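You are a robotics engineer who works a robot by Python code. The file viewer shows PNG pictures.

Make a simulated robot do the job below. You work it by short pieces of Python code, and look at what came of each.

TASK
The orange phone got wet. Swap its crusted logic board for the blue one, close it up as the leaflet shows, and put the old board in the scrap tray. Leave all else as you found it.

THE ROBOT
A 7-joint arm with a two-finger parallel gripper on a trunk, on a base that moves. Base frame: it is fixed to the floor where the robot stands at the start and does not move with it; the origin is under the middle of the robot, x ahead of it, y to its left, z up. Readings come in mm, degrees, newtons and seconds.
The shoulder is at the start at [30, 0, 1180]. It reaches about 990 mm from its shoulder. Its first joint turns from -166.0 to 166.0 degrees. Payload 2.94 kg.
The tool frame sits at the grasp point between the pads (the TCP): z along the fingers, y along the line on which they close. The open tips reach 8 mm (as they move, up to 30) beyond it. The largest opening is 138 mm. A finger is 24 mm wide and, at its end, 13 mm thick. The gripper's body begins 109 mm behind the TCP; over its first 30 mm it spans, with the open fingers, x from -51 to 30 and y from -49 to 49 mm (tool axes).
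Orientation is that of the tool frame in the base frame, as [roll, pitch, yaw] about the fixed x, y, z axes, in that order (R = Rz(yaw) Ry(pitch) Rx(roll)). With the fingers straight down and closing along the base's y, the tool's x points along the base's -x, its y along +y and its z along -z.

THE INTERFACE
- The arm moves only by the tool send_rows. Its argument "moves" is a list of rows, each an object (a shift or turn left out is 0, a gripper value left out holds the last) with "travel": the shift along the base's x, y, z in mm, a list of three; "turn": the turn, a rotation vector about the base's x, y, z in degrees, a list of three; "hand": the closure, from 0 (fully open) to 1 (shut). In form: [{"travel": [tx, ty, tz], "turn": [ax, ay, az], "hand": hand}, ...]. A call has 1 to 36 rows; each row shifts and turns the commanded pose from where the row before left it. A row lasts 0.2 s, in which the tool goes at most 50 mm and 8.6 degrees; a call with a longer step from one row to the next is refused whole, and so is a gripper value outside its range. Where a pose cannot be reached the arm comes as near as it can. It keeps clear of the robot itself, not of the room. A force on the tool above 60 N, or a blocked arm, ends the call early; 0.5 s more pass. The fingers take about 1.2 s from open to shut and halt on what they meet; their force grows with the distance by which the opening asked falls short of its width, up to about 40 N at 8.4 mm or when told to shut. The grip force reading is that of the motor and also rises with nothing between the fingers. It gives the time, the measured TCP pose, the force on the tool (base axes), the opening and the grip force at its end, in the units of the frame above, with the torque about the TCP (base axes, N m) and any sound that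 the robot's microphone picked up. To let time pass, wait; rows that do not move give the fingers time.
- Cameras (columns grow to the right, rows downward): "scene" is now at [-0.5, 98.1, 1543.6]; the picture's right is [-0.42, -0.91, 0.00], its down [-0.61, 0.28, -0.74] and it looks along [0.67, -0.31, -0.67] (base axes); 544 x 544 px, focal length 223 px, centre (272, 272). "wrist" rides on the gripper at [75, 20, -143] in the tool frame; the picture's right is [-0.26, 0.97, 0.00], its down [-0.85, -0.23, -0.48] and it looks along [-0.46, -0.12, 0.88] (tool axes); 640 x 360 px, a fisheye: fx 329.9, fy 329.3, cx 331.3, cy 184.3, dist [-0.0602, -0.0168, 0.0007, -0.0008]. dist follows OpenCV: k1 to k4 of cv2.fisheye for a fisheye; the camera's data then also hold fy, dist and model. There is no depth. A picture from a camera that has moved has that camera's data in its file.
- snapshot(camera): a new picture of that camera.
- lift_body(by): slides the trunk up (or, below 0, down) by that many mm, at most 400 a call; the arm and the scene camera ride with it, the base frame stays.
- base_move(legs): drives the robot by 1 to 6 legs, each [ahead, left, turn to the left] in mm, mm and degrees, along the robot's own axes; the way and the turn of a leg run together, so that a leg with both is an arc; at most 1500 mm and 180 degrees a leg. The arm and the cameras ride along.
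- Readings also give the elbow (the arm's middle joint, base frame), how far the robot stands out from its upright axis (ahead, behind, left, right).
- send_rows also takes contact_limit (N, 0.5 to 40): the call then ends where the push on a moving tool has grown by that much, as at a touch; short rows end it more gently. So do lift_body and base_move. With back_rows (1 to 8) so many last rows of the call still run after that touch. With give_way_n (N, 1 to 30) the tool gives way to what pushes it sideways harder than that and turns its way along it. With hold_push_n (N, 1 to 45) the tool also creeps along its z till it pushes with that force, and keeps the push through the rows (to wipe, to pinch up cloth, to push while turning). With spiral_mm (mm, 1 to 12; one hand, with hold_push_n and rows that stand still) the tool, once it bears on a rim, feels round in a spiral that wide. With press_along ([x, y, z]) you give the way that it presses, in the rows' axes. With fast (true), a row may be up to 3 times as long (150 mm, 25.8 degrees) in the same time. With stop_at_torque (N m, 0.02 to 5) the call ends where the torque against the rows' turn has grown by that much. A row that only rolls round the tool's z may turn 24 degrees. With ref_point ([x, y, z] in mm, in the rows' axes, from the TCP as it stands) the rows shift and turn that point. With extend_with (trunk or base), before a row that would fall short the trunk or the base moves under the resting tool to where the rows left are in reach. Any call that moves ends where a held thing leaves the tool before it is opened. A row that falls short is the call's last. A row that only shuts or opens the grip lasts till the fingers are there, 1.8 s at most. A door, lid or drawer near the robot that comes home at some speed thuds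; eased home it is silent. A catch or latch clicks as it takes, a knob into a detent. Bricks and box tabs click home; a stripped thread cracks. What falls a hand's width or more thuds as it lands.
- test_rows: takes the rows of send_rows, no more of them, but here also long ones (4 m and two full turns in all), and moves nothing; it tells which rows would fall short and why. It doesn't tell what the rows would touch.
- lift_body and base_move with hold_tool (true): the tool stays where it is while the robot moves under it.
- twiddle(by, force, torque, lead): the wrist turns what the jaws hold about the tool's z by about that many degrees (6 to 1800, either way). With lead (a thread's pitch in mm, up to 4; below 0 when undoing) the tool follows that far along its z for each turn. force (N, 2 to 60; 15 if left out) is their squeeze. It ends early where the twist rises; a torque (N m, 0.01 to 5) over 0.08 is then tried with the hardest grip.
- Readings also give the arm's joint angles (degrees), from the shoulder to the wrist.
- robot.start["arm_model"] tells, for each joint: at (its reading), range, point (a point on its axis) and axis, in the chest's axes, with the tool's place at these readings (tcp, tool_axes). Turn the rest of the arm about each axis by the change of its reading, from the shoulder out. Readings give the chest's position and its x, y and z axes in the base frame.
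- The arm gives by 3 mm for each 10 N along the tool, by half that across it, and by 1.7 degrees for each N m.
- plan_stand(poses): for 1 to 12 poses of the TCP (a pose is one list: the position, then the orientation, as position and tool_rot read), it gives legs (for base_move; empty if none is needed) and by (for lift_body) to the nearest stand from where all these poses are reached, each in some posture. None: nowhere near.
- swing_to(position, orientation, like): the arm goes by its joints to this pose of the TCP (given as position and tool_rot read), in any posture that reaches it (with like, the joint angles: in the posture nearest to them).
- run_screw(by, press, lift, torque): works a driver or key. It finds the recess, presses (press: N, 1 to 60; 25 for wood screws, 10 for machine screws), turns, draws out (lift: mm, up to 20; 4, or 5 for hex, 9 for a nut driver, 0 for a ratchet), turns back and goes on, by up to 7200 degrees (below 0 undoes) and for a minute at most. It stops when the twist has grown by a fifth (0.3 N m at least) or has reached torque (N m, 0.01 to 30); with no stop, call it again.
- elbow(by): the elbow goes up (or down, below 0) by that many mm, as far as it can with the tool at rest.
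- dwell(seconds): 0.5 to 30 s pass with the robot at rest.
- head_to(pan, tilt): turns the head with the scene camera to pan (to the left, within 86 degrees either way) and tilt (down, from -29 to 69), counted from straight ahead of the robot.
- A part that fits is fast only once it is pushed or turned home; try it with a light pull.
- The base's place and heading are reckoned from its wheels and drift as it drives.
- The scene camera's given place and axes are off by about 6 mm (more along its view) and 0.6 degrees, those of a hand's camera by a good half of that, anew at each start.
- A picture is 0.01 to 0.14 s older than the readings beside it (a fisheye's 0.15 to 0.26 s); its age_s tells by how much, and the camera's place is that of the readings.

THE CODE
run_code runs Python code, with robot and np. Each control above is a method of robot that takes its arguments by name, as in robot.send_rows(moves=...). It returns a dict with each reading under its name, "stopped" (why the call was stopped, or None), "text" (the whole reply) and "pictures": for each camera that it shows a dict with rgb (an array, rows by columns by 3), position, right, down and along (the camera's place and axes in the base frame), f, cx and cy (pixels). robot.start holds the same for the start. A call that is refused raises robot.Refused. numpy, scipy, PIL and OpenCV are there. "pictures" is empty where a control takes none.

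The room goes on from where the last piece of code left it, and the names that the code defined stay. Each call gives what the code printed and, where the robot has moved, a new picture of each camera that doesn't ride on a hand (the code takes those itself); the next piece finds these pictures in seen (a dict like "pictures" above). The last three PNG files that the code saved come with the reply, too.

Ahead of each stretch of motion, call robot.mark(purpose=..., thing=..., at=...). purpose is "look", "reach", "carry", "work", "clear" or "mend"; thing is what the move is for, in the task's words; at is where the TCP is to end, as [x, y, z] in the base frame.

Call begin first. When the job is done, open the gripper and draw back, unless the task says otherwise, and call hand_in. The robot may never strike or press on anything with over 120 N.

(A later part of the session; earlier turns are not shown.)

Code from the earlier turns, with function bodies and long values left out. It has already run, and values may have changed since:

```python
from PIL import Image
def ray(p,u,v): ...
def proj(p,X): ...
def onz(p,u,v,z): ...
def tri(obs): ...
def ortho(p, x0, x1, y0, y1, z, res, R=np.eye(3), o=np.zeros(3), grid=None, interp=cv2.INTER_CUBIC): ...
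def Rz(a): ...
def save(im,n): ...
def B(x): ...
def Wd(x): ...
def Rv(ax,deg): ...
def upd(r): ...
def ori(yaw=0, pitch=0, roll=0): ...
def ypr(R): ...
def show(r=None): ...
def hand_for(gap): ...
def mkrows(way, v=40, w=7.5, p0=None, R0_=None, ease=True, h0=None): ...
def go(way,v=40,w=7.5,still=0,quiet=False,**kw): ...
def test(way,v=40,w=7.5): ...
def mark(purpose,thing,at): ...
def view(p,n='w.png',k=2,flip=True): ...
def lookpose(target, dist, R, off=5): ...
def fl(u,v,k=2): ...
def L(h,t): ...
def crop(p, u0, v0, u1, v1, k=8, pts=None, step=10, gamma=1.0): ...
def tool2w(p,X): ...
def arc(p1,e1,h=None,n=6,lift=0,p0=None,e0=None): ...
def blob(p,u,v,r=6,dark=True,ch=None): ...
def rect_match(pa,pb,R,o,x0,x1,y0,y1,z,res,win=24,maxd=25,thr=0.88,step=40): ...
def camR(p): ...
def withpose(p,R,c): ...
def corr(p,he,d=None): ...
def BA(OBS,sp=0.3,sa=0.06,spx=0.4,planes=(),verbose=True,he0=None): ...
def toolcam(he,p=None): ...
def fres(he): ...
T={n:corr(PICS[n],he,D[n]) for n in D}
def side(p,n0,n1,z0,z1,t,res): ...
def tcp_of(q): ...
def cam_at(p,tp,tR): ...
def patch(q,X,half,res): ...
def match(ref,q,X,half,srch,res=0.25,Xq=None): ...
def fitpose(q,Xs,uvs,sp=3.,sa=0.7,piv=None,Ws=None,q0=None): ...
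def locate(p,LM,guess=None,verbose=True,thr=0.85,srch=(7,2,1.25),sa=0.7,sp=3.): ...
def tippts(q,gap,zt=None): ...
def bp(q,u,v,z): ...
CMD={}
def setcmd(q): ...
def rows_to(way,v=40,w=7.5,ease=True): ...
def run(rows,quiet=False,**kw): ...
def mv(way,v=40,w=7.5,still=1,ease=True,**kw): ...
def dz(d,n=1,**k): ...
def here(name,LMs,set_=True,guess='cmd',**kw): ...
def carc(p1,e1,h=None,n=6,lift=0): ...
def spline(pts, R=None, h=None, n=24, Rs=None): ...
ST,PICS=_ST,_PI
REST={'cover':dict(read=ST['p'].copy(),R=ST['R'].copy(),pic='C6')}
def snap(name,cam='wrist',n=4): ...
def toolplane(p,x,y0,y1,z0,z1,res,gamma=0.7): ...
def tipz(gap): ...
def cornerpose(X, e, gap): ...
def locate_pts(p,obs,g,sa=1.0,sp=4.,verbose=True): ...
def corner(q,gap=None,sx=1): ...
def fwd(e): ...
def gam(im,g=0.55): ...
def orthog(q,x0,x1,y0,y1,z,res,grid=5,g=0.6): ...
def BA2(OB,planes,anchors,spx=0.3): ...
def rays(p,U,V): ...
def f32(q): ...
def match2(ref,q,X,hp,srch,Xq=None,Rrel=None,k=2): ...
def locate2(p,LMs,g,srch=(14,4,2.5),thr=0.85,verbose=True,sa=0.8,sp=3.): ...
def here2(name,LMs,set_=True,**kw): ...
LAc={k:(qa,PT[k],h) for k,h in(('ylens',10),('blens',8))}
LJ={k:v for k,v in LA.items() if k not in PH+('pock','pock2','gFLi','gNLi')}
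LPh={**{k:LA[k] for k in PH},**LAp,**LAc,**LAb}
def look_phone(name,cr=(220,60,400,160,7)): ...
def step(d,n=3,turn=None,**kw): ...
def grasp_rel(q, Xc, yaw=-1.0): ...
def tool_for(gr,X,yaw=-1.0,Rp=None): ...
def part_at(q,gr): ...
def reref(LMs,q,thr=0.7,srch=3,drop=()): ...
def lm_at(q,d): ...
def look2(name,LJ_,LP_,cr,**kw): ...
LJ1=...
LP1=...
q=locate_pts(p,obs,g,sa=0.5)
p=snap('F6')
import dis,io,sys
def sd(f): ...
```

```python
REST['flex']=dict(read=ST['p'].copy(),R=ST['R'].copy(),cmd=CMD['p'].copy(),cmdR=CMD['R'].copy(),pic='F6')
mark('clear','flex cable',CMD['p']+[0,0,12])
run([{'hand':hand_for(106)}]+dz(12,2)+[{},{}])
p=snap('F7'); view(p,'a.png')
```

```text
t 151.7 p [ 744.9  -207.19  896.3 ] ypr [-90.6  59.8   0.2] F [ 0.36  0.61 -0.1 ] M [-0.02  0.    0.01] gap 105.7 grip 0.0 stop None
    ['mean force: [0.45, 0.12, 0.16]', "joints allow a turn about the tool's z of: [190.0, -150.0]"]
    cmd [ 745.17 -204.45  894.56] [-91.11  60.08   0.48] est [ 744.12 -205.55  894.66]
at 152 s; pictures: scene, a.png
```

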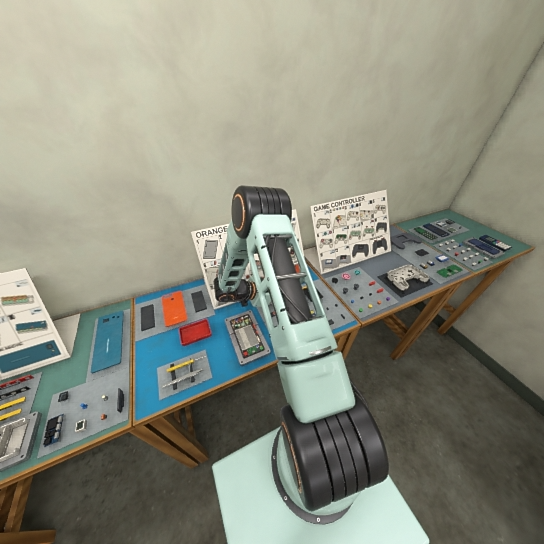

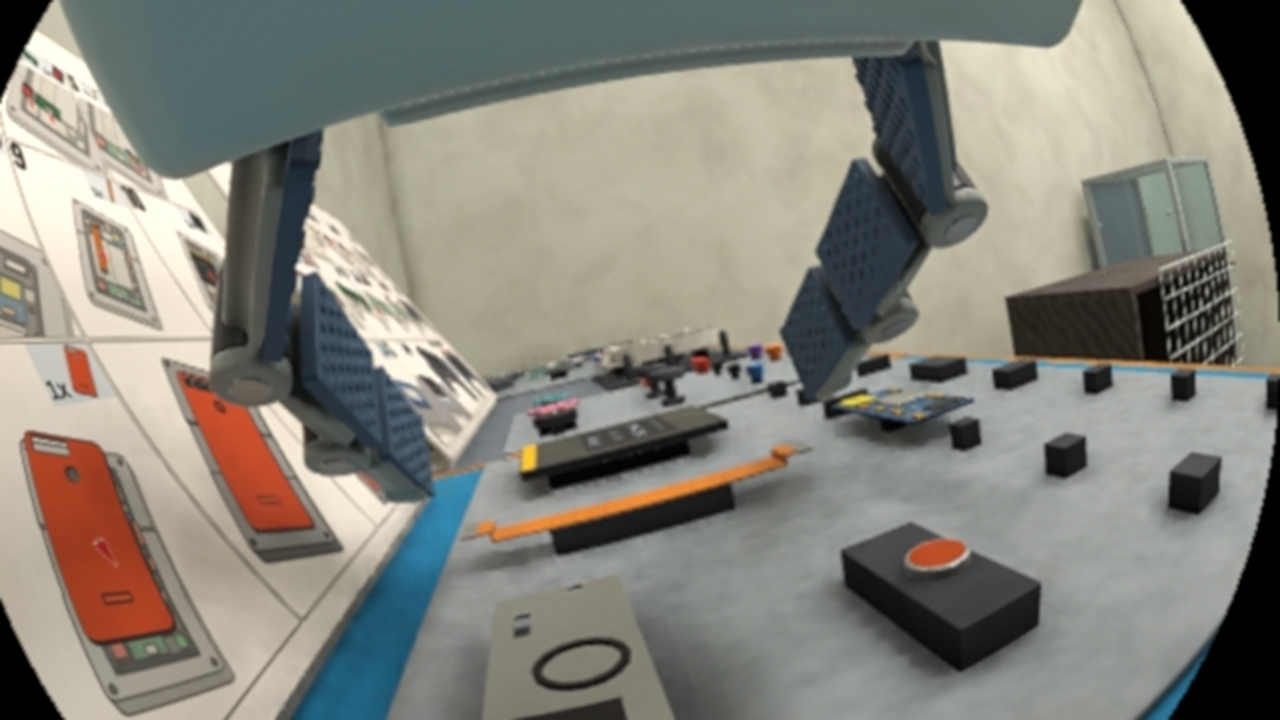

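```python
print(sd(ortho)); print(sd(orthog)); print(sd(look2)); print(sd(look_phone)); print(sd(lm_at)); print(sd(locate2)); print(sd(here2))
q=T['F1p']
print(q.keys())
im=orthog(q,695,750,-40,40,867,0.07,grid=5,g=0.7)
save(im,'a.png')
for nm in ['F2p','F4p','A14p','B7p']:
    q=T[nm]; print(nm,proj(q,np.array([736.7,5,867.])), q['true_p'])
```

```text
np .arange|self _x1, x0 res UNARY_NEGATIVE CALL3 =>xs np .arange|self _y1, y0 res UNARY_NEGATIVE CALL3 =>ys np .meshgrid|self _xs, ys #'ij' #('indexing',) CALL_KW UNPACK_SEQUENCE =>_=>Xg, Yg np .stack|self _Xg, Yg np .full_like|self _Xg, z float #('dtype',) CALL_KW BUILD_LIST #-1 CALL2 R .T @ o + =>P proj _p, P CALL2 .astype|self np .float32 CALL1 =>uv cv2 .remap|self p #'rgb' [] uv #(Ellipsis, 0) [] uv #(Ellipsis, 1) [] interp CALL4 =>im grid TO_BOOL EXTENDED_ARG JFALSEto L7 im .copy|self CALL0 =>im np .arange|self np .ceil|self _x0, grid / CALL1 grid * _x1, grid CALL3 GET_ITER FOR_ITERto L4 =>x int round x1 x - res / CALL1 CALL1 =>r cv2 .line|self im #0 r BUILD_TUPLE #8 r BUILD_TUPLE #(255, 255, 0) #1 CALL5 POP_TOP cv2 .putText|self im #'%g' x % #9 r #4 + BUILD_TUPLE #0 #0.38 #(255, 255, 0) #1 CALL7 POP_TOP np .arange|self np .ceil|self _y0, grid / CALL1 grid * _y1, grid CALL3 GET_ITER FOR_ITERto L3 =>y int round y1 y - res / CALL1 CALL1 =>c cv2 .drawMarker|self im c r BUILD_TUPLE #(255, 255, 0) cv2 .MARKER_CROSS #4 #1 CALL6 POP_TOP JUMP_BACKWARDto L2 END_FOR POP_TOP JUMP_BACKWARDto L1 END_FOR POP_TOP np .arange|self np .ceil|self _y0, grid / CALL1 grid * _y1, grid CALL3 GET_ITER FOR_ITERto L6 =>y int round y1 y - res / CALL1 CALL1 =>c cv2 .line|self im c #0 BUILD_TUPLE c #8 BUILD_TUPLE #(255, 255, 0) #1 CALL5 POP_TOP cv2 .putText|self im #'%g' y % c #12 - #20 BUILD_TUPLE #0 #0.38 #(255, 255, 0) #1 CALL7 POP_TOP JUMP_BACKWARDto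 L5 END_FOR POP_TOP im RETURN_VALUE
dict q CALL1 =>q2 gam q #'rgb' [] g CALL2 q2 #'rgb' STORE_SUBSCR ortho _q2, x0 _x1, y0 _y1, z res RB grid #('grid',) CALL_KW RETURN_VALUE
snap name CALL1 =>p cam_at p ST #'p' [] CMD #'dp' [] + CMD #'dR' [] ST #'R' [] @ CALL3 =>g locate2 _p, LJ_ g BUILD_TUPLE BUILD_MAP kw DICT_MERGE CALL_FUNCTION_EX =>_qj, LP_ TO_BOOL JFALSEto L1 locate2 _p, LP_ qj BUILD_TUPLE BUILD_MAP kw DICT_MERGE CALL_FUNCTION_EX JUMP_FORWARDto L2 #None =>_qp, qj T name STORE_SUBSCR qp T name #'p' + STORE_SUBSCR save crop p BUILD_LIST cr LIST_EXTEND CALL_INTRINSIC_1INTRINSIC_LIST_TO_TUPLE #'gamma' #0.6 BUILD_MAP CALL_FUNCTION_EX #'b.png' CALL2 POP_TOP _qj, qp BUILD_TUPLE RETURN_VALUE
snap name CALL1 =>p cam_at p ST #'p' [] CMD #'dp' [] + CMD #'dR' [] ST #'R' [] @ CALL3 =>g locate2 p LJ g CALL3 =>qj locate2 p LPh qj CALL3 =>_qp, qj T name STORE_SUBSCR qp T name #'p' + STORE_SUBSCR save crop p BUILD_LIST cr LIST_EXTEND CALL_INTRINSIC_1INTRINSIC_LIST_TO_TUPLE #'gamma' #0.6 BUILD_MAP CALL_FUNCTION_EX #'b.png' CALL2 POP_TOP _qj, qp BUILD_TUPLE RETURN_VALUE
d .items|self CALL0 GET_ITER _AND_CLEARk _AND_CLEARuv _AND_CLEARz _AND_CLEARh SWAP BUILD_MAP SWAP GET_ITER FOR_ITERto L2 UNPACK_SEQUENCE =>k UNPACK_SEQUENCE =>_=>uv, z =>_h, k q bp q BUILD_LIST uv LIST_EXTEND z LIST_APPEND CALL_INTRINSIC_1INTRINSIC_LIST_TO_TUPLE CALL_FUNCTION_EX h BUILD_TUPLE MAP_ADD JUMP_BACKWARDto L1 END_FOR POP_TOP SWAP =>h =>z =>uv =>k RETURN_VALUE SWAP POP_TOP SWAP =>h =>z =>uv =>k RERAISE
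g =>q camR g CALL1 STORE_DEREFR g #'position' [] STORE_DEREFc Wd tcp_of g CALL1 #0 [] CALL1 STORE_DEREFpiv np .zeros|self #6 CALL1 =>x R c p piv BUILD_TUPLE #<code object mk at 0x7fed49309fb0, file "<string>", line 34> MAKE_FUNCTION SET_FUNCTION_ATTRIBUTEclosure STORE_DEREFmk f32 p CALL1 POP_TOP mk x CALL1 =>q srch GET_ITER EXTENDED_ARG FOR_ITERto L16 =>s_ LMs .items|self CALL0 GET_ITER _AND_CLEARk _AND_CLEARref _AND_CLEARX _AND_CLEARhp SWAP BUILD_MAP SWAP GET_ITER FOR_ITERto L3 UNPACK_SEQUENCE =>k UNPACK_SEQUENCE =>_=>ref, X =>_hp, k match2 _ref, q _X, hp s_ CALL5 MAP_ADD JUMP_BACKWARDto L2 END_FOR POP_TOP =>M =>X =>ref =>k =>hp M .items|self CALL0 GET_ITER _AND_CLEARk _AND_CLEARm SWAP BUILD_MAP SWAP GET_ITER FOR_ITERto L7 UNPACK_SEQUENCE =>k =>m m JNOT_NONEto L5 JUMP_BACKWARDto L4 m #1 [] thr COMPARE_OPbool(>) JTRUEto L6 JUMP_BACKWARDto L4 k m MAP_ADD JUMP_BACKWARDto L4 END_FOR POP_TOP =>M =>k =>m len M CALL1 #4 COMPARE_OPbool(<) JFALSEto L8 print #'too few' list M CALL1 CALL2 POP_TOP q SWAP POP_TOP RETURN_VALUE np .array|self M GET_ITER _AND_CLEARk SWAP BUILD_LIST SWAP GET_ITER FOR_ITERto L10 =>_k, LMs k [] #1 [] LIST_APPEND JUMP_BACKWARDto L9 END_FOR POP_TOP SWAP =>k CALL1 RB .T @ STORE_DEREFXw np .array|self M .values|self CALL0 GET_ITER _AND_CLEARm SWAP BUILD_LIST SWAP GET_ITER FOR_ITERto L12 =>m m #0 [] LIST_APPEND JUMP_BACKWARDto L11 END_FOR POP_TOP SWAP =>m CALL1 STORE_DEREFuv np .array|self M .values|self CALL0 GET_ITER _AND_CLEARm SWAP BUILD_LIST SWAP GET_ITER FOR_ITERto L14 =>m m #2 [] LIST_APPEND JUMP_BACKWARDto L13 END_FOR POP_TOP SWAP =>m CALL1 STORE_DEREFW W Xw mk uv BUILD_TUPLE #<code object er at 0x7fed49b4e310, file "<string>", line 41> MAKE_FUNCTION SET_FUNCTION_ATTRIBUTEclosure STORE_DEREFer er sa sp BUILD_TUPLE #<code object <lambda> at 0x7fed49364ff0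, file "<string>", line 42> MAKE_FUNCTION SET_FUNCTION_ATTRIBUTEclosure =>res _s_, srch #0 [] COMPARE_OPbool(==) JFALSEto L15 least_squares res x #'soft_l1' #2 #('loss', 'f_scale') CALL_KW .x =>x least_squares res x #'cauchy' #2 #('loss', 'f_scale') CALL_KW =>sol sol .x =>x mk x CALL1 =>q EXTENDED_ARG JUMP_BACKWARDto L1 END_FOR POP_TOP np .linalg .norm|self er x CALL1 #1 #('axis',) CALL_KW =>e np .sqrt|self np .diag|self np .linalg .inv|self _CHECKsol .jac .T sol .jac @ CALL1 CALL1 CALL1 =>sd tcp_of q CALL1 UNPACK_SEQUENCE q #'true_p' STORE_SUBSCR q #'true_R' STORE_SUBSCR zip _CHECKM uv e CALL3 GET_ITER _AND_CLEARk _AND_CLEARu _AND_CLEARee SWAP BUILD_MAP SWAP GET_ITER FOR_ITERto L19 UNPACK_SEQUENCE =>k =>u =>ee ee #1 COMPARE_OPbool(<) JTRUEto L18 JUMP_BACKWARDto L17 k tuple u CALL1 MAP_ADD JUMP_BACKWARDto L17 END_FOR POP_TOP SWAP =>ee =>u =>k q #'obs' STORE_SUBSCR verbose TO_BOOL JFALSEto L23 print #'true' q #'true_p' [] ypr q #'true_R' [] CALL1 #'corner' corner q CALL1 #'| -read' q #'true_p' [] p #'tp' [] - #'| n' len e CALL1 #'med' np .median|self e CALL1 .round|self #2 CALL1 #'bad' zip M e CALL2 GET_ITER _AND_CLEARk _AND_CLEARee SWAP BUILD_LIST SWAP GET_ITER FOR_ITERto L22 UNPACK_SEQUENCE =>k =>ee ee #1 COMPARE_OPbool(>) JTRUEto L21 JUMP_BACKWARDto L20 k LIST_APPEND JUMP_BACKWARDto L20 END_FOR POP_TOP SWAP =>ee =>k #'sd' sd #3 #None BINARY_SLICE CALL15 POP_TOP q RETURN_VALUE SWAP POP_TOP SWAP =>hp =>X =>ref =>k RERAISE SWAP POP_TOP SWAP =>m =>k RERAISE SWAP POP_TOP SWAP =>k RERAISE SWAP POP_TOP SWAP =>m RERAISE SWAP POP_TOP SWAP =>m RERAISE SWAP POP_TOP SWAP =>ee =>u =>k RERAISE SWAP POP_TOP SWAP =>ee =>k RERAISE
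snap name CALL1 =>p locate2 _p, LMs cam_at p ST #'p' [] CMD #'dp' [] + CMD #'dR' [] ST #'R' [] @ CALL3 BUILD_TUPLE BUILD_MAP kw DICT_MERGE CALL_FUNCTION_EX =>_q, q T name STORE_SUBSCR set_ TO_BOOL JFALSEto L1 #'true_p' q CONTAINS_OP JFALSEto L1 setcmd q CALL1 POP_TOP q RETURN_VALUE
dict_keys(['position', 'right', 'down', 'along', 'f', 'cx', 'cy', 'fy', 'dist', 'model', 'age_s', 'rgb', 'tp', 'tR', 'gap', 'f32', 'true_p', 'true_R', 'obs'])
F2p [ 458.34 -102.92] [659.89  18.52 893.27]
F4p [ 456.66 -133.46] [660.68  21.86 897.89]
A14p [271.3  140.05] [716.77 -13.65 896.68]
B7p [421.94 -77.23] [661.18  13.75 898.94]
at 152 s; pictures: a.png
```

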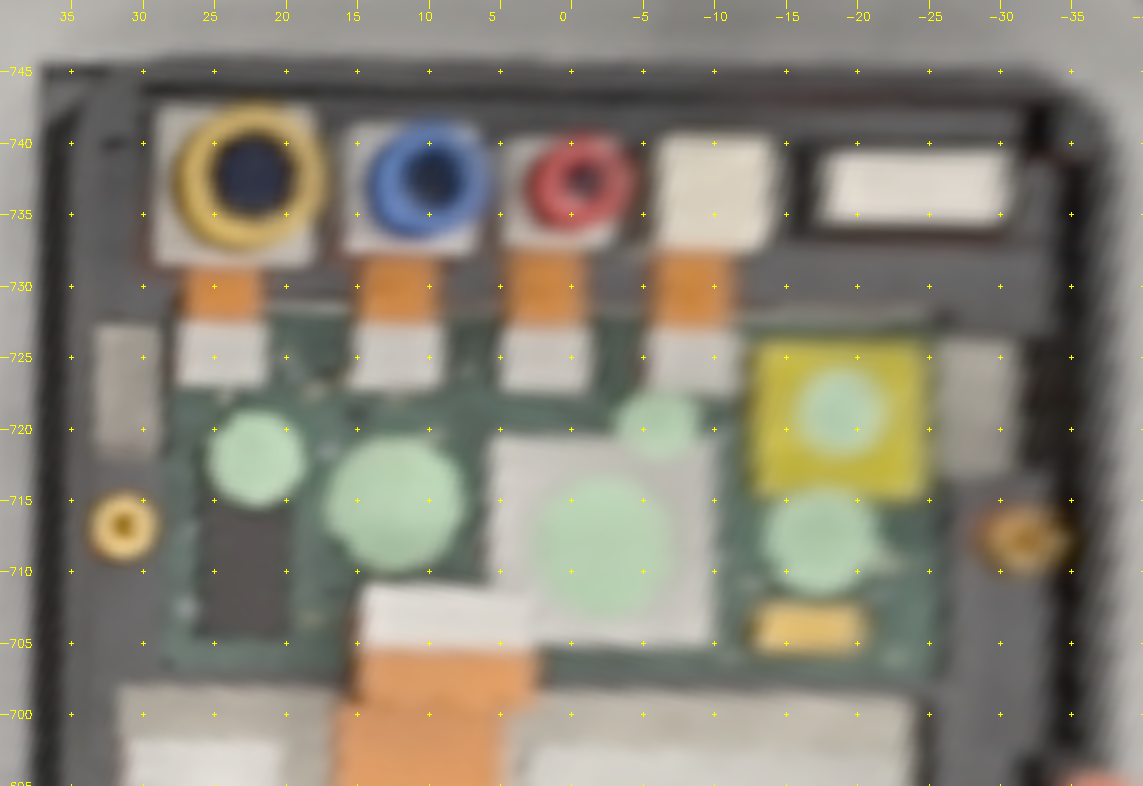

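```python
res=[]
for nm,q in T.items():
    if q is None: continue
    try:
        X=Wd(np.array([620,200,860.]))
        uv=proj(q,X); d=np.linalg.norm(X-q['position'])
        ok=(0<uv[0]<640 and 0<uv[1]<360 and (X-q['position'])@q['along']>0)
        if ok: res.append((round(d),nm,uv))
    except Exception as e: pass
print(sorted(res,key=lambda r:r[0]))
print(sd(proj)[:400]); print(sd(bp)[:600])
```

```text
[(251, 'C2', array([591.28,  26.45])), (256, 'C3', array([584.82,  27.54])), (257, 'P1', array([560.68,  23.13])), (264, 'C1', array([575.02,  24.87])), (266, 'C4', array([571.79,  24.15])), (616, 'W1', array([633.39, 149.13]))]
np .asarray|self X float CALL2 =>_X, X p #'position' [] - =>D _D, p #'right' [] @ =>_x, D p #'down' [] @ =>_y, D p #'along' [] @ =>z p .get|self #'model' CALL1 #'fisheye' COMPARE_OPbool(==) JFALSEto L1 np .hypot|self _x, y CALL2 =>r np .arctan2|self _r, z CALL2 =>_th, p #'dist' [] =>k th #1 k #0 [] th #2 ** * + k #1 [] th #4 ** * + k #2 [] th #6 ** * + k #3 [] th #8 ** * + * =>td np .maximum|self 
B onz _q, u _v, z CALL4 CALL1 RETURN_VALUE
at 152 s; pictures: none, as the robot has not moved
```

```python
ims=[]
for nm in ['C3','P1']:
    q=T[nm]; ims.append(orthog(q,570,680,130,290,860,0.2,grid=20,g=0.8))
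save(np.vstack(ims),'a.png')
p=snap('SC2','scene',n=6)
im=Image.fromarray(p['rgb'][335:410,145:220]).resize((900,900),Image.LANCZOS); im.save('b.png')
view(PICS['W0'],'c.png')
```

```text
at 152 s; pictures: a.png, b.png, c.png
```

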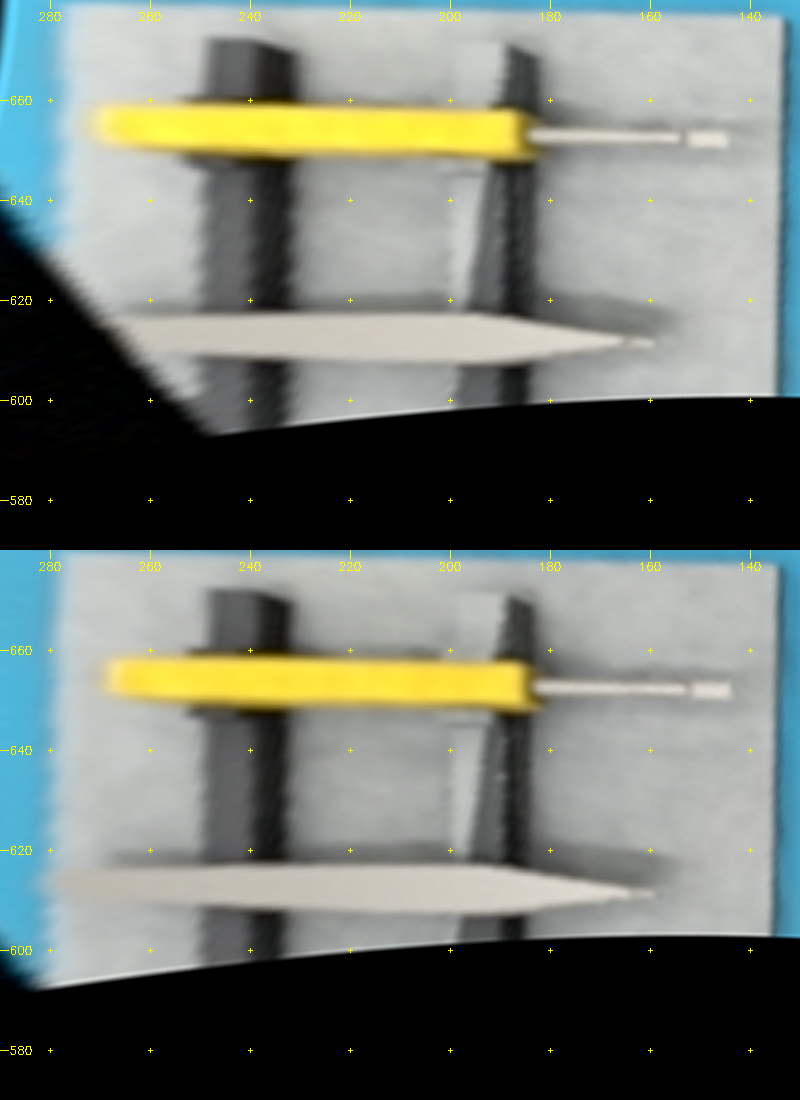

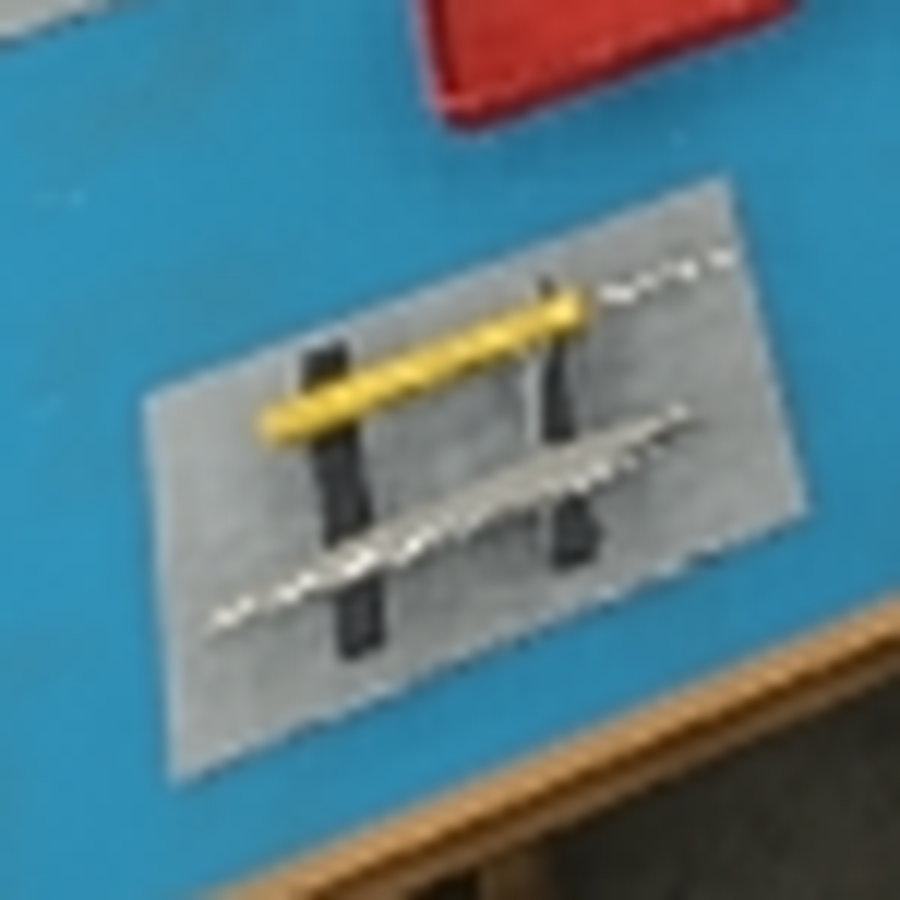

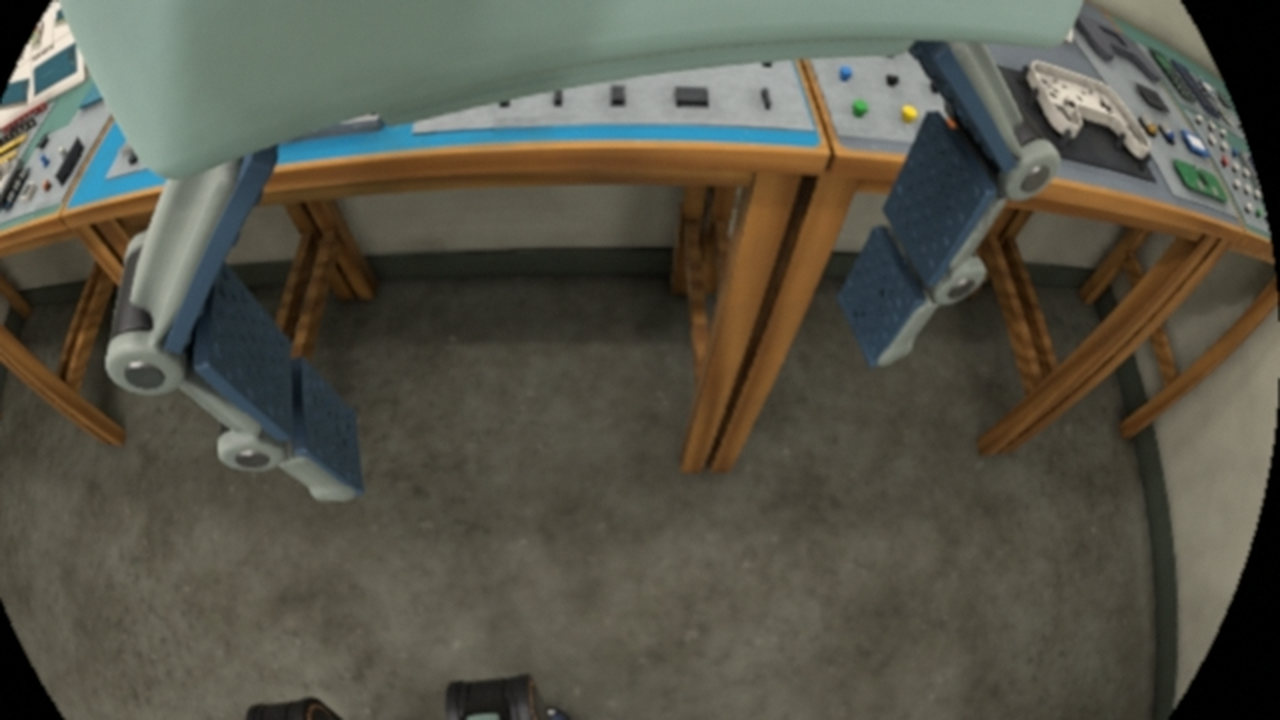

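```python
ims=[]
for nm in ['S12','S13','A12','A14']:
    q=PICS[nm]; ims.append(crop(q,255,85,345,135,7,gamma=0.6))
    t_=T.get(nm); print(nm,q['gap'],corner(t_) if t_ and 'true_p' in t_ else None)
save(np.vstack([np.hstack(ims[:2]),np.hstack(ims[2:])]),'a.png')
print({k:(np.round(v[1],1).tolist(),v[2]) for k,v in LJ.items()})
print({k:(np.round(v[1],1).tolist(),v[2]) for k,v in LPh.items()})
print({k:(np.round(v[1],1).tolist(),v[2]) for k,v in LAc.items()})
print({k:(np.round(v[1],1).tolist(),v[2]) for k,v in LJ1.items()})
print({k:(np.round(v[1],1).tolist(),v[2]) for k,v in LP1.items()})
print(sd(match2))
view(PICS['A1'],'b.png')
```

```text
S12 11.3 [715.45  -1.9  866.99]
S13 11.3 [714.52  -2.11 873.39]
A12 25.1 [716.56 -33.7  864.6 ]
A14 25.1 [715.47 -34.27 871.22]
{'sFL': ([754.6, 42.5, 863.5], 11), 'sFR': ([752.9, -46.9, 863.5], 6), 'sNL': ([583.2, 44.8, 863.5], 6), 'gFL': ([693.9, 50.4, 863.7], 6), 'gNL': ([644.2, 51.0, 863.6], 6), 'matFL': ([804.9, -82.2, 850.8], 7), 'scrA': ([665.6, 78.4, 849.3], 8), 'rB': ([778.2, -112.9, 858.8], 7), 'rA': ([704.8, -101.7, 858.8], 6), 'jc': ([759.7, 47.1, 863.7], 10), 'r1': ([655.7, -101.1, 858.8], 9), 'r3': ([595.2, -98.6, 858.8], 8)}
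{'btn2': ([659.9, -35.8, 867.0], 7), 'spk': ([603.6, 26.6, 866.8], 9), 'usb': ([600.7, 2.2, 866.5], 7), 'holeL': ([713.3, 30.6, 866.7], 5), 'sqFR': ([724.3, 10.6, 866.6], 5), 'sqNL': ([709.9, 24.3, 866.6], 5), 'sqFL': ([724.5, 24.0, 866.6], 5), 'sqNR': ([709.7, 11.3, 866.6], 5), 'ylens': ([737.0, 23.2, 868.7], 10), 'blens': ([736.8, 10.7, 868.5], 8), 'ybNL': ([694.2, 29.4, 867.1], 6), 'ybFL': ([700.0, 29.5, 867.1], 6), 'tx': ([671.2, 5.0, 867.2], 10), 'tx2': ([651.2, 2.6, 867.2], 10)}
{'ylens': ([737.0, 23.2, 868.7], 10), 'blens': ([736.8, 10.7, 868.5], 8)}
{'sFR': ([752.8, -47.0, 863.6], 7), 'sNL': ([583.0, 45.1, 863.6], 8), 'gNL': ([644.2, 51.1, 863.7], 6), 'gFR': ([692.4, -52.9, 863.7], 6), 'gNR': ([642.3, -51.4, 863.7], 6), 'gFLi': ([693.0, 36.2, 863.7], 6), 'gNLi': ([644.3, 36.5, 863.7], 6), 'scr': ([617.7, 63.1, 849.3], 7), 'r1': ([653.6, -106.9, 858.8], 9), 'r2': ([653.0, -150.2, 858.8], 7), 'r3': ([592.9, -102.3, 858.8], 9), 'r4': ([591.5, -147.8, 858.8], 7), 'pl': ([770.2, -116.9, 859.6], 9), 'se': ([709.8, -129.5, 861.3], 10)}
{'yl': ([736.8, 23.3, 868.7], 11), 'bl': ([736.8, 10.6, 868.5], 9), 'rl': ([736.6, 0.1, 868.5], 7), 'wc': ([736.5, -10.3, 867.0], 8), 'ear': ([737.1, -25.1, 865.8], 10), 'pinL': ([713.3, 30.8, 866.0], 7), 'pinR': ([712.3, -32.6, 866.0], 6), 'yel': ([721.7, -20.9, 864.5], 11), 'red': ([602.4, 25.4, 866.3], 13), 'usb': ([597.9, -0.6, 865.2], 9), 'vib': ([611.1, -18.2, 865.3], 9), 'jack': ([599.8, -28.3, 866.0], 11), 'sim': ([634.5, -30.9, 866.0], 12), 'b1': ([685.3, -37.3, 866.7], 14), 'b2': ([659.4, -36.7, 866.9], 10), 'nl': ([723.1, 29.0, 863.0], 10)}
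Wd X CALL1 =>Xw proj _q, Xq JNOT_NONEto L1 Xw JUMP_FORWARDto L2 Wd Xq CALL1 CALL2 =>uv _hp, uv #0 [] SWAP COPY COMPARE_OPbool(<) JFALSEto L3 #639 hp - COMPARE_OPbool(<) JFALSEto L6 JUMP_FORWARDto L4 POP_TOP RETURN_CONSTNone hp #0.7 * uv #1 [] SWAP COPY COMPARE_OPbool(<) JFALSEto L5 #359 hp - COMPARE_OPbool(<) JTRUEto L7 RETURN_CONSTNone POP_TOP RETURN_CONSTNone np .arange|self int _hp, k * CALL1 UNARY_NEGATIVE int _hp, k * CALL1 #1 + CALL2 k / =>g np .meshgrid|self uv #0 [] g + uv #1 [] g + CALL2 UNPACK_SEQUENCE =>_=>U, V rays _q, U V CALL3 =>d Xq JNOT_NONEto L8 X #2 [] JUMP_FORWARDto L9 Xq #2 [] =>zq d #(Ellipsis, 2) [] .max|self CALL0 #-0.04 COMPARE_OPbool(>) JFALSEto L12 q #'position' [] d np .linalg .norm|self Xq JNOT_NONEto L10 Xw JUMP_FORWARDto L11 Wd Xq CALL1 q #'position' [] - CALL1 * + =>P JUMP_FORWARDto L13 q #'position' [] _d, zq q #'position' [] #2 [] - d #(Ellipsis, 2) [] / #(Ellipsis, None) [] * + =>P Xq JNONEto L16 P Wd Xq CALL1 - =>_P, Rrel JNOT_NONEto L14 P JUMP_FORWARDto L15 P RB Rrel @ RB .T @ @ Xw + =>P proj _ref, P CALL2 .astype|self np .float32 CALL1 =>ur ur #(Ellipsis, 0) [] .min|self CALL0 #0 COMPARE_OPbool(<) JTRUEto L17 ur #(Ellipsis, 0) [] .max|self CALL0 #639 COMPARE_OPbool(>) JTRUEto L17 ur #(Ellipsis, 1) [] .min|self CALL0 #-2 COMPARE_OPbool(<) JTRUEto L17 ur #(Ellipsis, 1) [] .max|self CALL0 #359 COMPARE_OPbool(>) JFALSEto L18 RETURN_CONSTNone cv2 .remap|self f32 ref CALL1 ur #(Ellipsis, 0) [] ur #(Ellipsis, 1) [] cv2 .INTER_CUBIC cv2 .BORDER_REPLICATE #('borderMode',) CALL_KW =>Tm int _srch, k * CALL1 =>m np .arange|self int _hp, k * CALL1 UNARY_NEGATIVE m - int _hp, k * CALL1 m + #1 + CALL2 k / =>g np .meshgrid|self uv #0 [] g + uv #1 [] g + CALL2 UNPACK_SEQUENCE =>_=>U, V cv2 .remap|self f32 q CALL1 U .astype|self np .float32 CALL1 V .astype|self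 np .float32 CALL1 cv2 .INTER_CUBIC cv2 .BORDER_REPLICATE #('borderMode',) CALL_KW =>I cv2 .matchTemplate|self I Tm cv2 .TM_CCOEFF_NORMED CALL3 =>C cv2 .minMaxLoc|self C CALL1 UNPACK_SEQUENCE =>_ =>mx =>_ UNPACK_SEQUENCE =>j =>i min i j CALL2 #0 COMPARE_OPbool(==) JTRUEto L19 max i j CALL2 #2 m * COMPARE_OPbool(==) JFALSEto L20 RETURN_CONSTNone np .array|self C i j #1 + BUILD_TUPLE [] #2 mx * - C i j #1 - BUILD_TUPLE [] + C i #1 + j #1 + BUILD_TUPLE [] C i #1 + j #1 - BUILD_TUPLE [] - C i #1 - j #1 + BUILD_TUPLE [] - C i #1 - j #1 - BUILD_TUPLE [] + #4 / BUILD_LIST #0 C i #1 + j BUILD_TUPLE [] #2 mx * - C i #1 - j BUILD_TUPLE [] + BUILD_LIST BUILD_LIST float CALL2 UNARY_NEGATIVE =>H H #(0, 1) [] H #(1, 0) STORE_SUBSCR np .array|self C i j #1 + BUILD_TUPLE [] C i j #1 - BUILD_TUPLE [] - C i #1 + j BUILD_TUPLE [] C i #1 - j BUILD_TUPLE [] - BUILD_LIST CALL1 #2 / =>gr np .linalg .eigh|self H CALL1 UNPACK_SEQUENCE =>ev =>Vv ev #0 [] #0 COMPARE_OPbool(<=) JFALSEto L21 RETURN_CONSTNone np .clip|self np .linalg .solve|self H gr CALL2 #-1 #1 CALL3 =>dd uv np .array|self j i BUILD_LIST CALL1 dd + m - k / + float mx CALL1 Vv np .sqrt|self ev ev #1 [] / CALL1 * Vv .T @ BUILD_TUPLE RETURN_VALUE
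at 152 s; pictures: a.png, b.png
```

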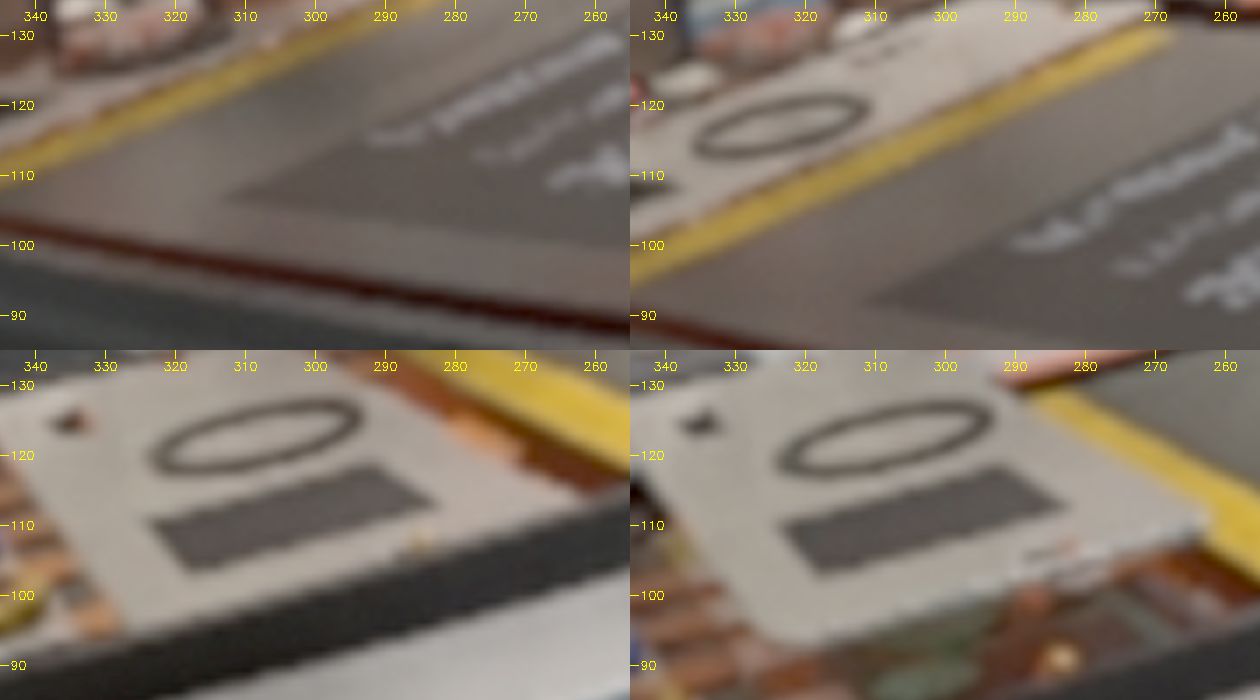

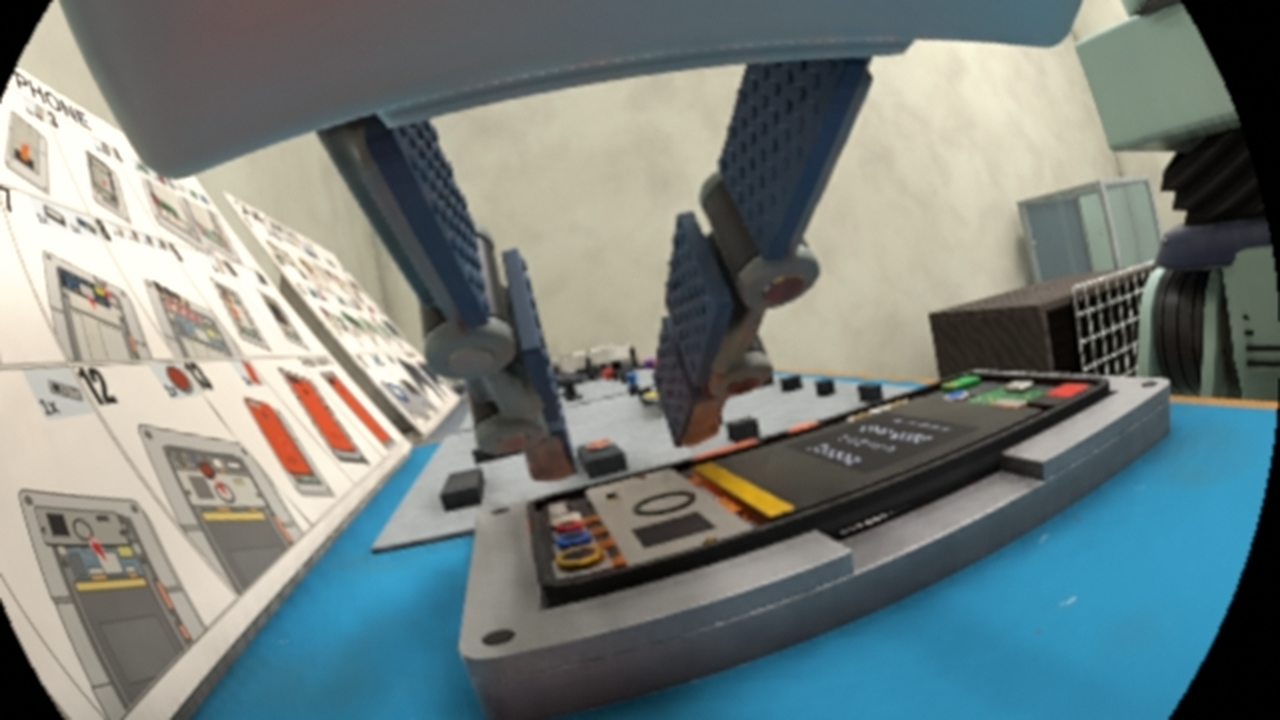

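```python
E4=[-91,60,0]
tgt=cornerpose((737.0,21.7,875),E4,17)
mark('reach','yellow camera',cornerpose((737.0,21.7,867.3),E4,17))
mv(spline([CMD['p']+[0,30,22],tgt+[0,-30,22],tgt],R=E4,h=hand_for(17)),v=42,still=3)
LPq={k:LPh[k] for k in ['btn2','spk','usb','ylens','blens']}
p=snap('Y1')
g=cam_at(p,ST['p']+CMD['dp'],CMD['dR']@ST['R'])
q=locate2(p,LJ,g); T['Y1']=q
view(p,'a.png'); save(crop(p,270,90,400,170,9,gamma=0.6),'b.png')
```

```text
t 153.8 p [738.35  36.63 902.5 ] ypr [-90.4  59.6  -0.4] F [-0.41 -0.   -0.9 ] M [0.03 0.01 0.01] gap 16.5 grip 0.1 stop None
    ['mean force: [-0.26, 0.58, -0.27]', "joints allow a turn about the tool's z of: [220.0, -160.0]"]
    cmd [737.35  41.5  900.29] [-91.  60.  -0.] est [737.56  38.27 900.86]
true [737.42  37.5  901.91] [-90.86  59.54  -0.12] corner [737.07  17.93 876.47] | -read [-0.92  0.86 -0.59] | n 8 med 0.22 bad [] sd [0.21 0.51 0.18]
at 154 s; pictures: scene, a.png, b.png
```

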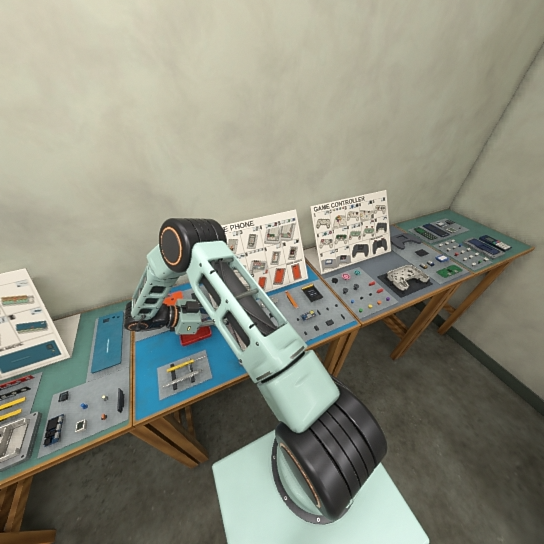

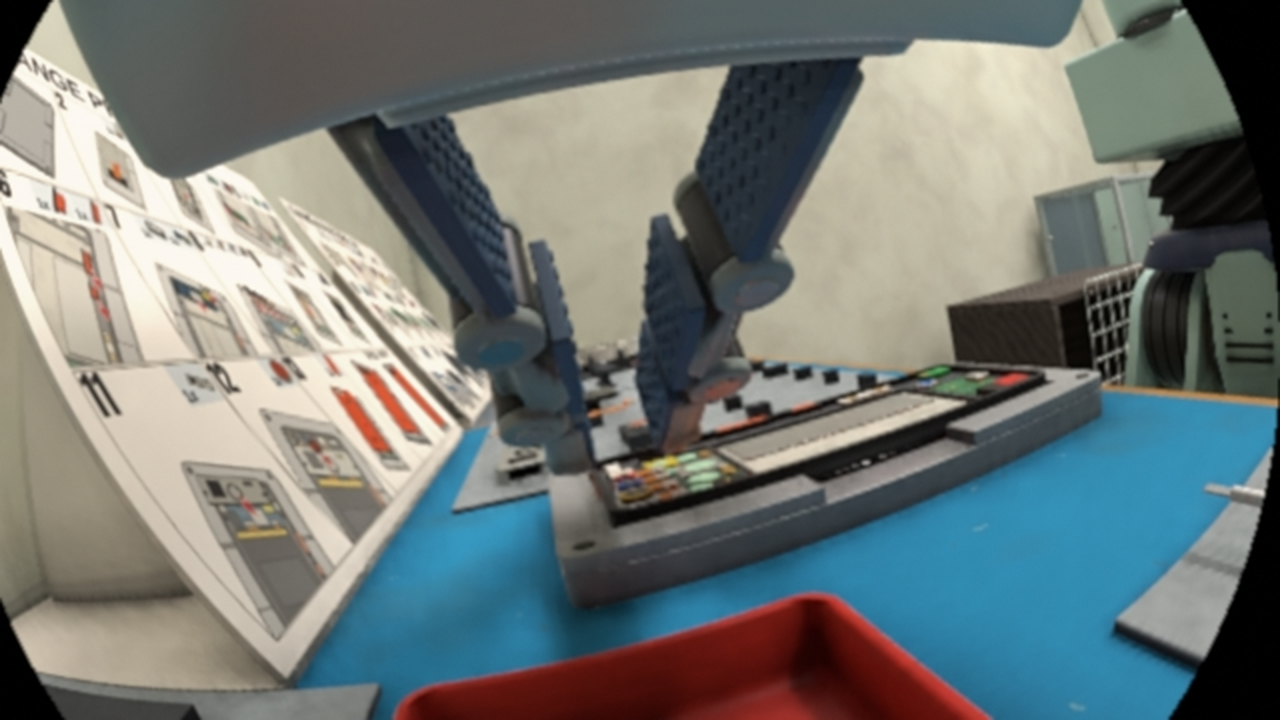

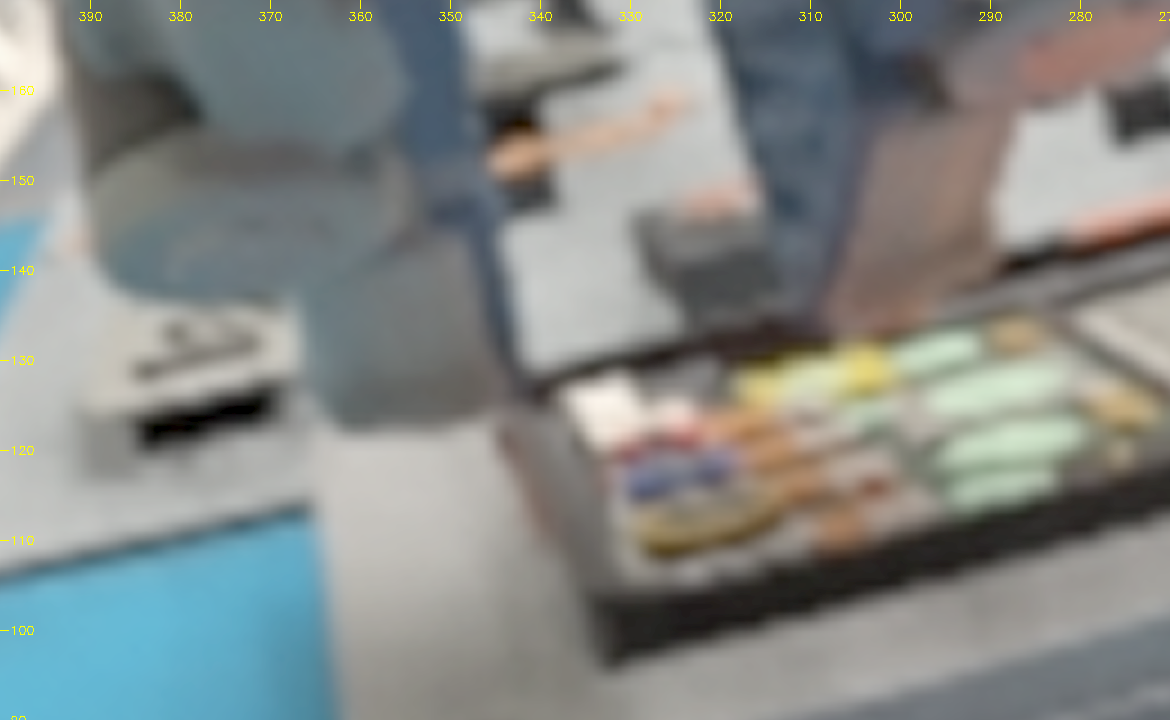

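```python
for nm in ['A11','A14','B1','B3','B7','F1','F2','F3','F4']:
    a,b=T[nm],T[nm+'p']
    if b is not None and 'true_p' in b: print(nm,'phone offset',a['true_p']-b['true_p'], ypr(a['true_R'])-ypr(b['true_R']))
q=T['Y1']
qp=locate2(PICS['Y1'],LPq,q,thr=0.7)
pts=[proj(q,Wd(np.array(x))) for x in [(737,23.2,868.6),(736.8,10.7,868.6),(736.65,.26,868.6),(742.25,23.2,868.6),(731.75,23.2,868.6),(745.5,35.5,867.3),(745.5,35.5,863.65),(713.3,30.6,866.6)]]
pts+=[proj(q,Wd(q['true_p']+q['true_R']@np.array([12,s*8.25,tipz(16.5)]))) for s in(1,-1)]
save(crop(PICS['Y1'],270,90,370,145,12,pts=pts,gamma=0.6),'b.png')
```

```text
A11 phone offset [ 0.47 -1.31 -0.27] [-0.12 -0.18 -0.15]
A14 phone offset [ 0.04 -0.54  0.01] [0.07 0.02 0.03]
B1 phone offset [-0.39 -0.97 -0.57] [-0.    0.1  -0.16]
B3 phone offset [-0.52  0.   -0.07] [-0.09 -0.21 -0.23]
B7 phone offset [-0.5   0.    0.07] [ 0.03 -0.36 -0.21]
F1 phone offset [-0.4  -0.84 -0.6 ] [-0.07  0.22  0.04]
F2 phone offset [-0.55  0.13  0.02] [ 0.02 -0.42 -0.19]
F3 phone offset [-0.7   0.64 -0.19] [-0.11  0.13 -0.06]
F4 phone offset [-0.55  0.49  0.21] [-0.08 -0.26 -0.14]
true [736.99  37.04 901.79] [-90.89  59.81  -0.16] corner [736.6   17.35 876.45] | -read [-1.36  0.41 -0.71] | n 5 med 0.12 bad [] sd [0.49 1.67 0.49]
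at 154 s; pictures: b.png
```

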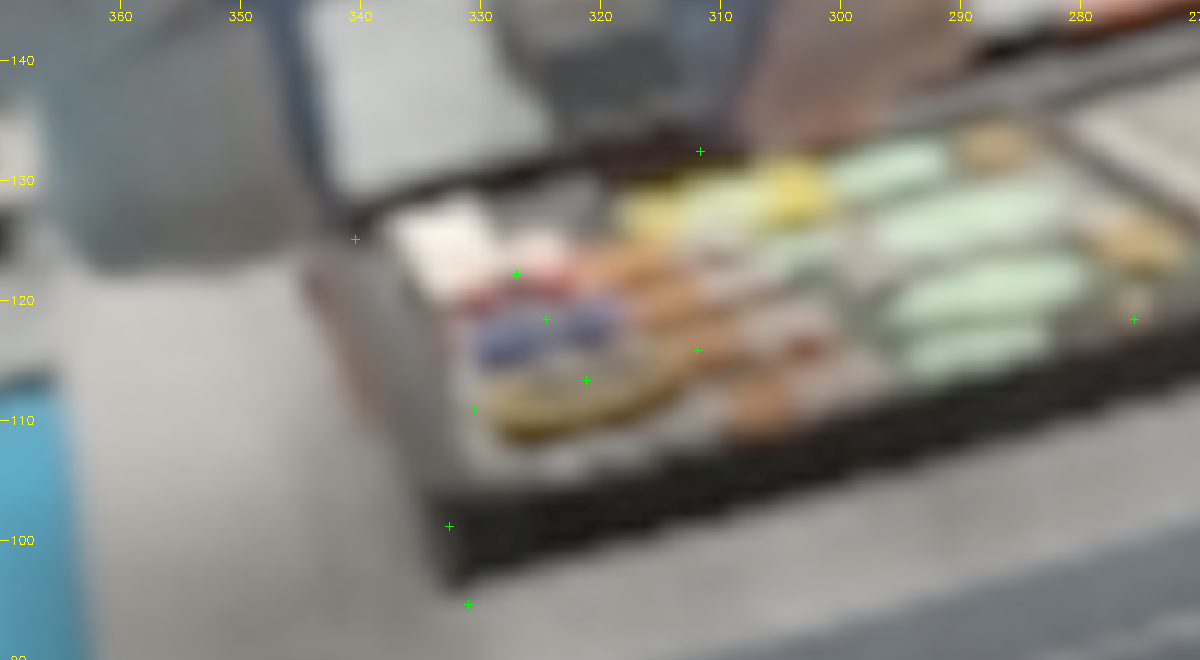

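```python
setcmd(q)
mv([(cornerpose((736.7,21.4,870.3),E4,16.5),ori(*E4),None)],v=4,still=0)
r=run(dz(-5.6,8)+[{},{}],contact_limit=3)
run([{},{}],quiet=True)
def lookY(name,cr=(280,95,370,150,12),LM=None,marks=()):
    p=snap(name)
    g=cam_at(p,ST['p']+CMD['dp'],CMD['dR']@ST['R'])
    q=locate2(p,LM or LJ,g,thr=0.8); T[name]=q
    pts=[proj(q,Wd(np.array(x))) for x in marks]
    save(crop(p,*cr,pts=pts,gamma=0.6),'b.png')
    return q
q=lookY('Y2',marks=[(736.6,22.9,868.6)])
print(ST['f'])
```

```text
t 154.6 p [737.48  41.99 895.4 ] ypr [-90.9  60.2   0.2] F [ 0.28 -1.06 -0.3 ] M [-0.02  0.    0.01] gap 16.5 grip 0.0 stop None
    ["joints allow a turn about the tool's z of: [220.0, -160.0]"]
    cmd [737.05  41.18 895.58] [-91.  60.   0.] est [736.55  42.85 894.81]
t 156.4 p [738.58  43.31 891.4 ] ypr [-90.9  60.3   0.3] F [ 1.82 -0.25  1.3 ] M [-0.01  0.01 -0.01] gap 16.7 grip 0.5 stop stopped in row 6: the force on the tool changed by as much as was asked; the commanded pose now lies on the row's line, as far along as the tool got
    ["joints allow a turn about the tool's z of: [220.0, -160.0]", "stopped in row 6: the force on the tool changed by as much as was asked; the commanded pose now lies on the row's line, as far along as the tool got"]
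    cmd [737.66  44.17 890.81] [-91.37  60.24   0.58] est [737.66  44.17 890.81]
too few ['gNL', 'matFL', 'rB']
[3.18 0.1  0.4 ]
at 157 s; pictures: scene, b.png
```

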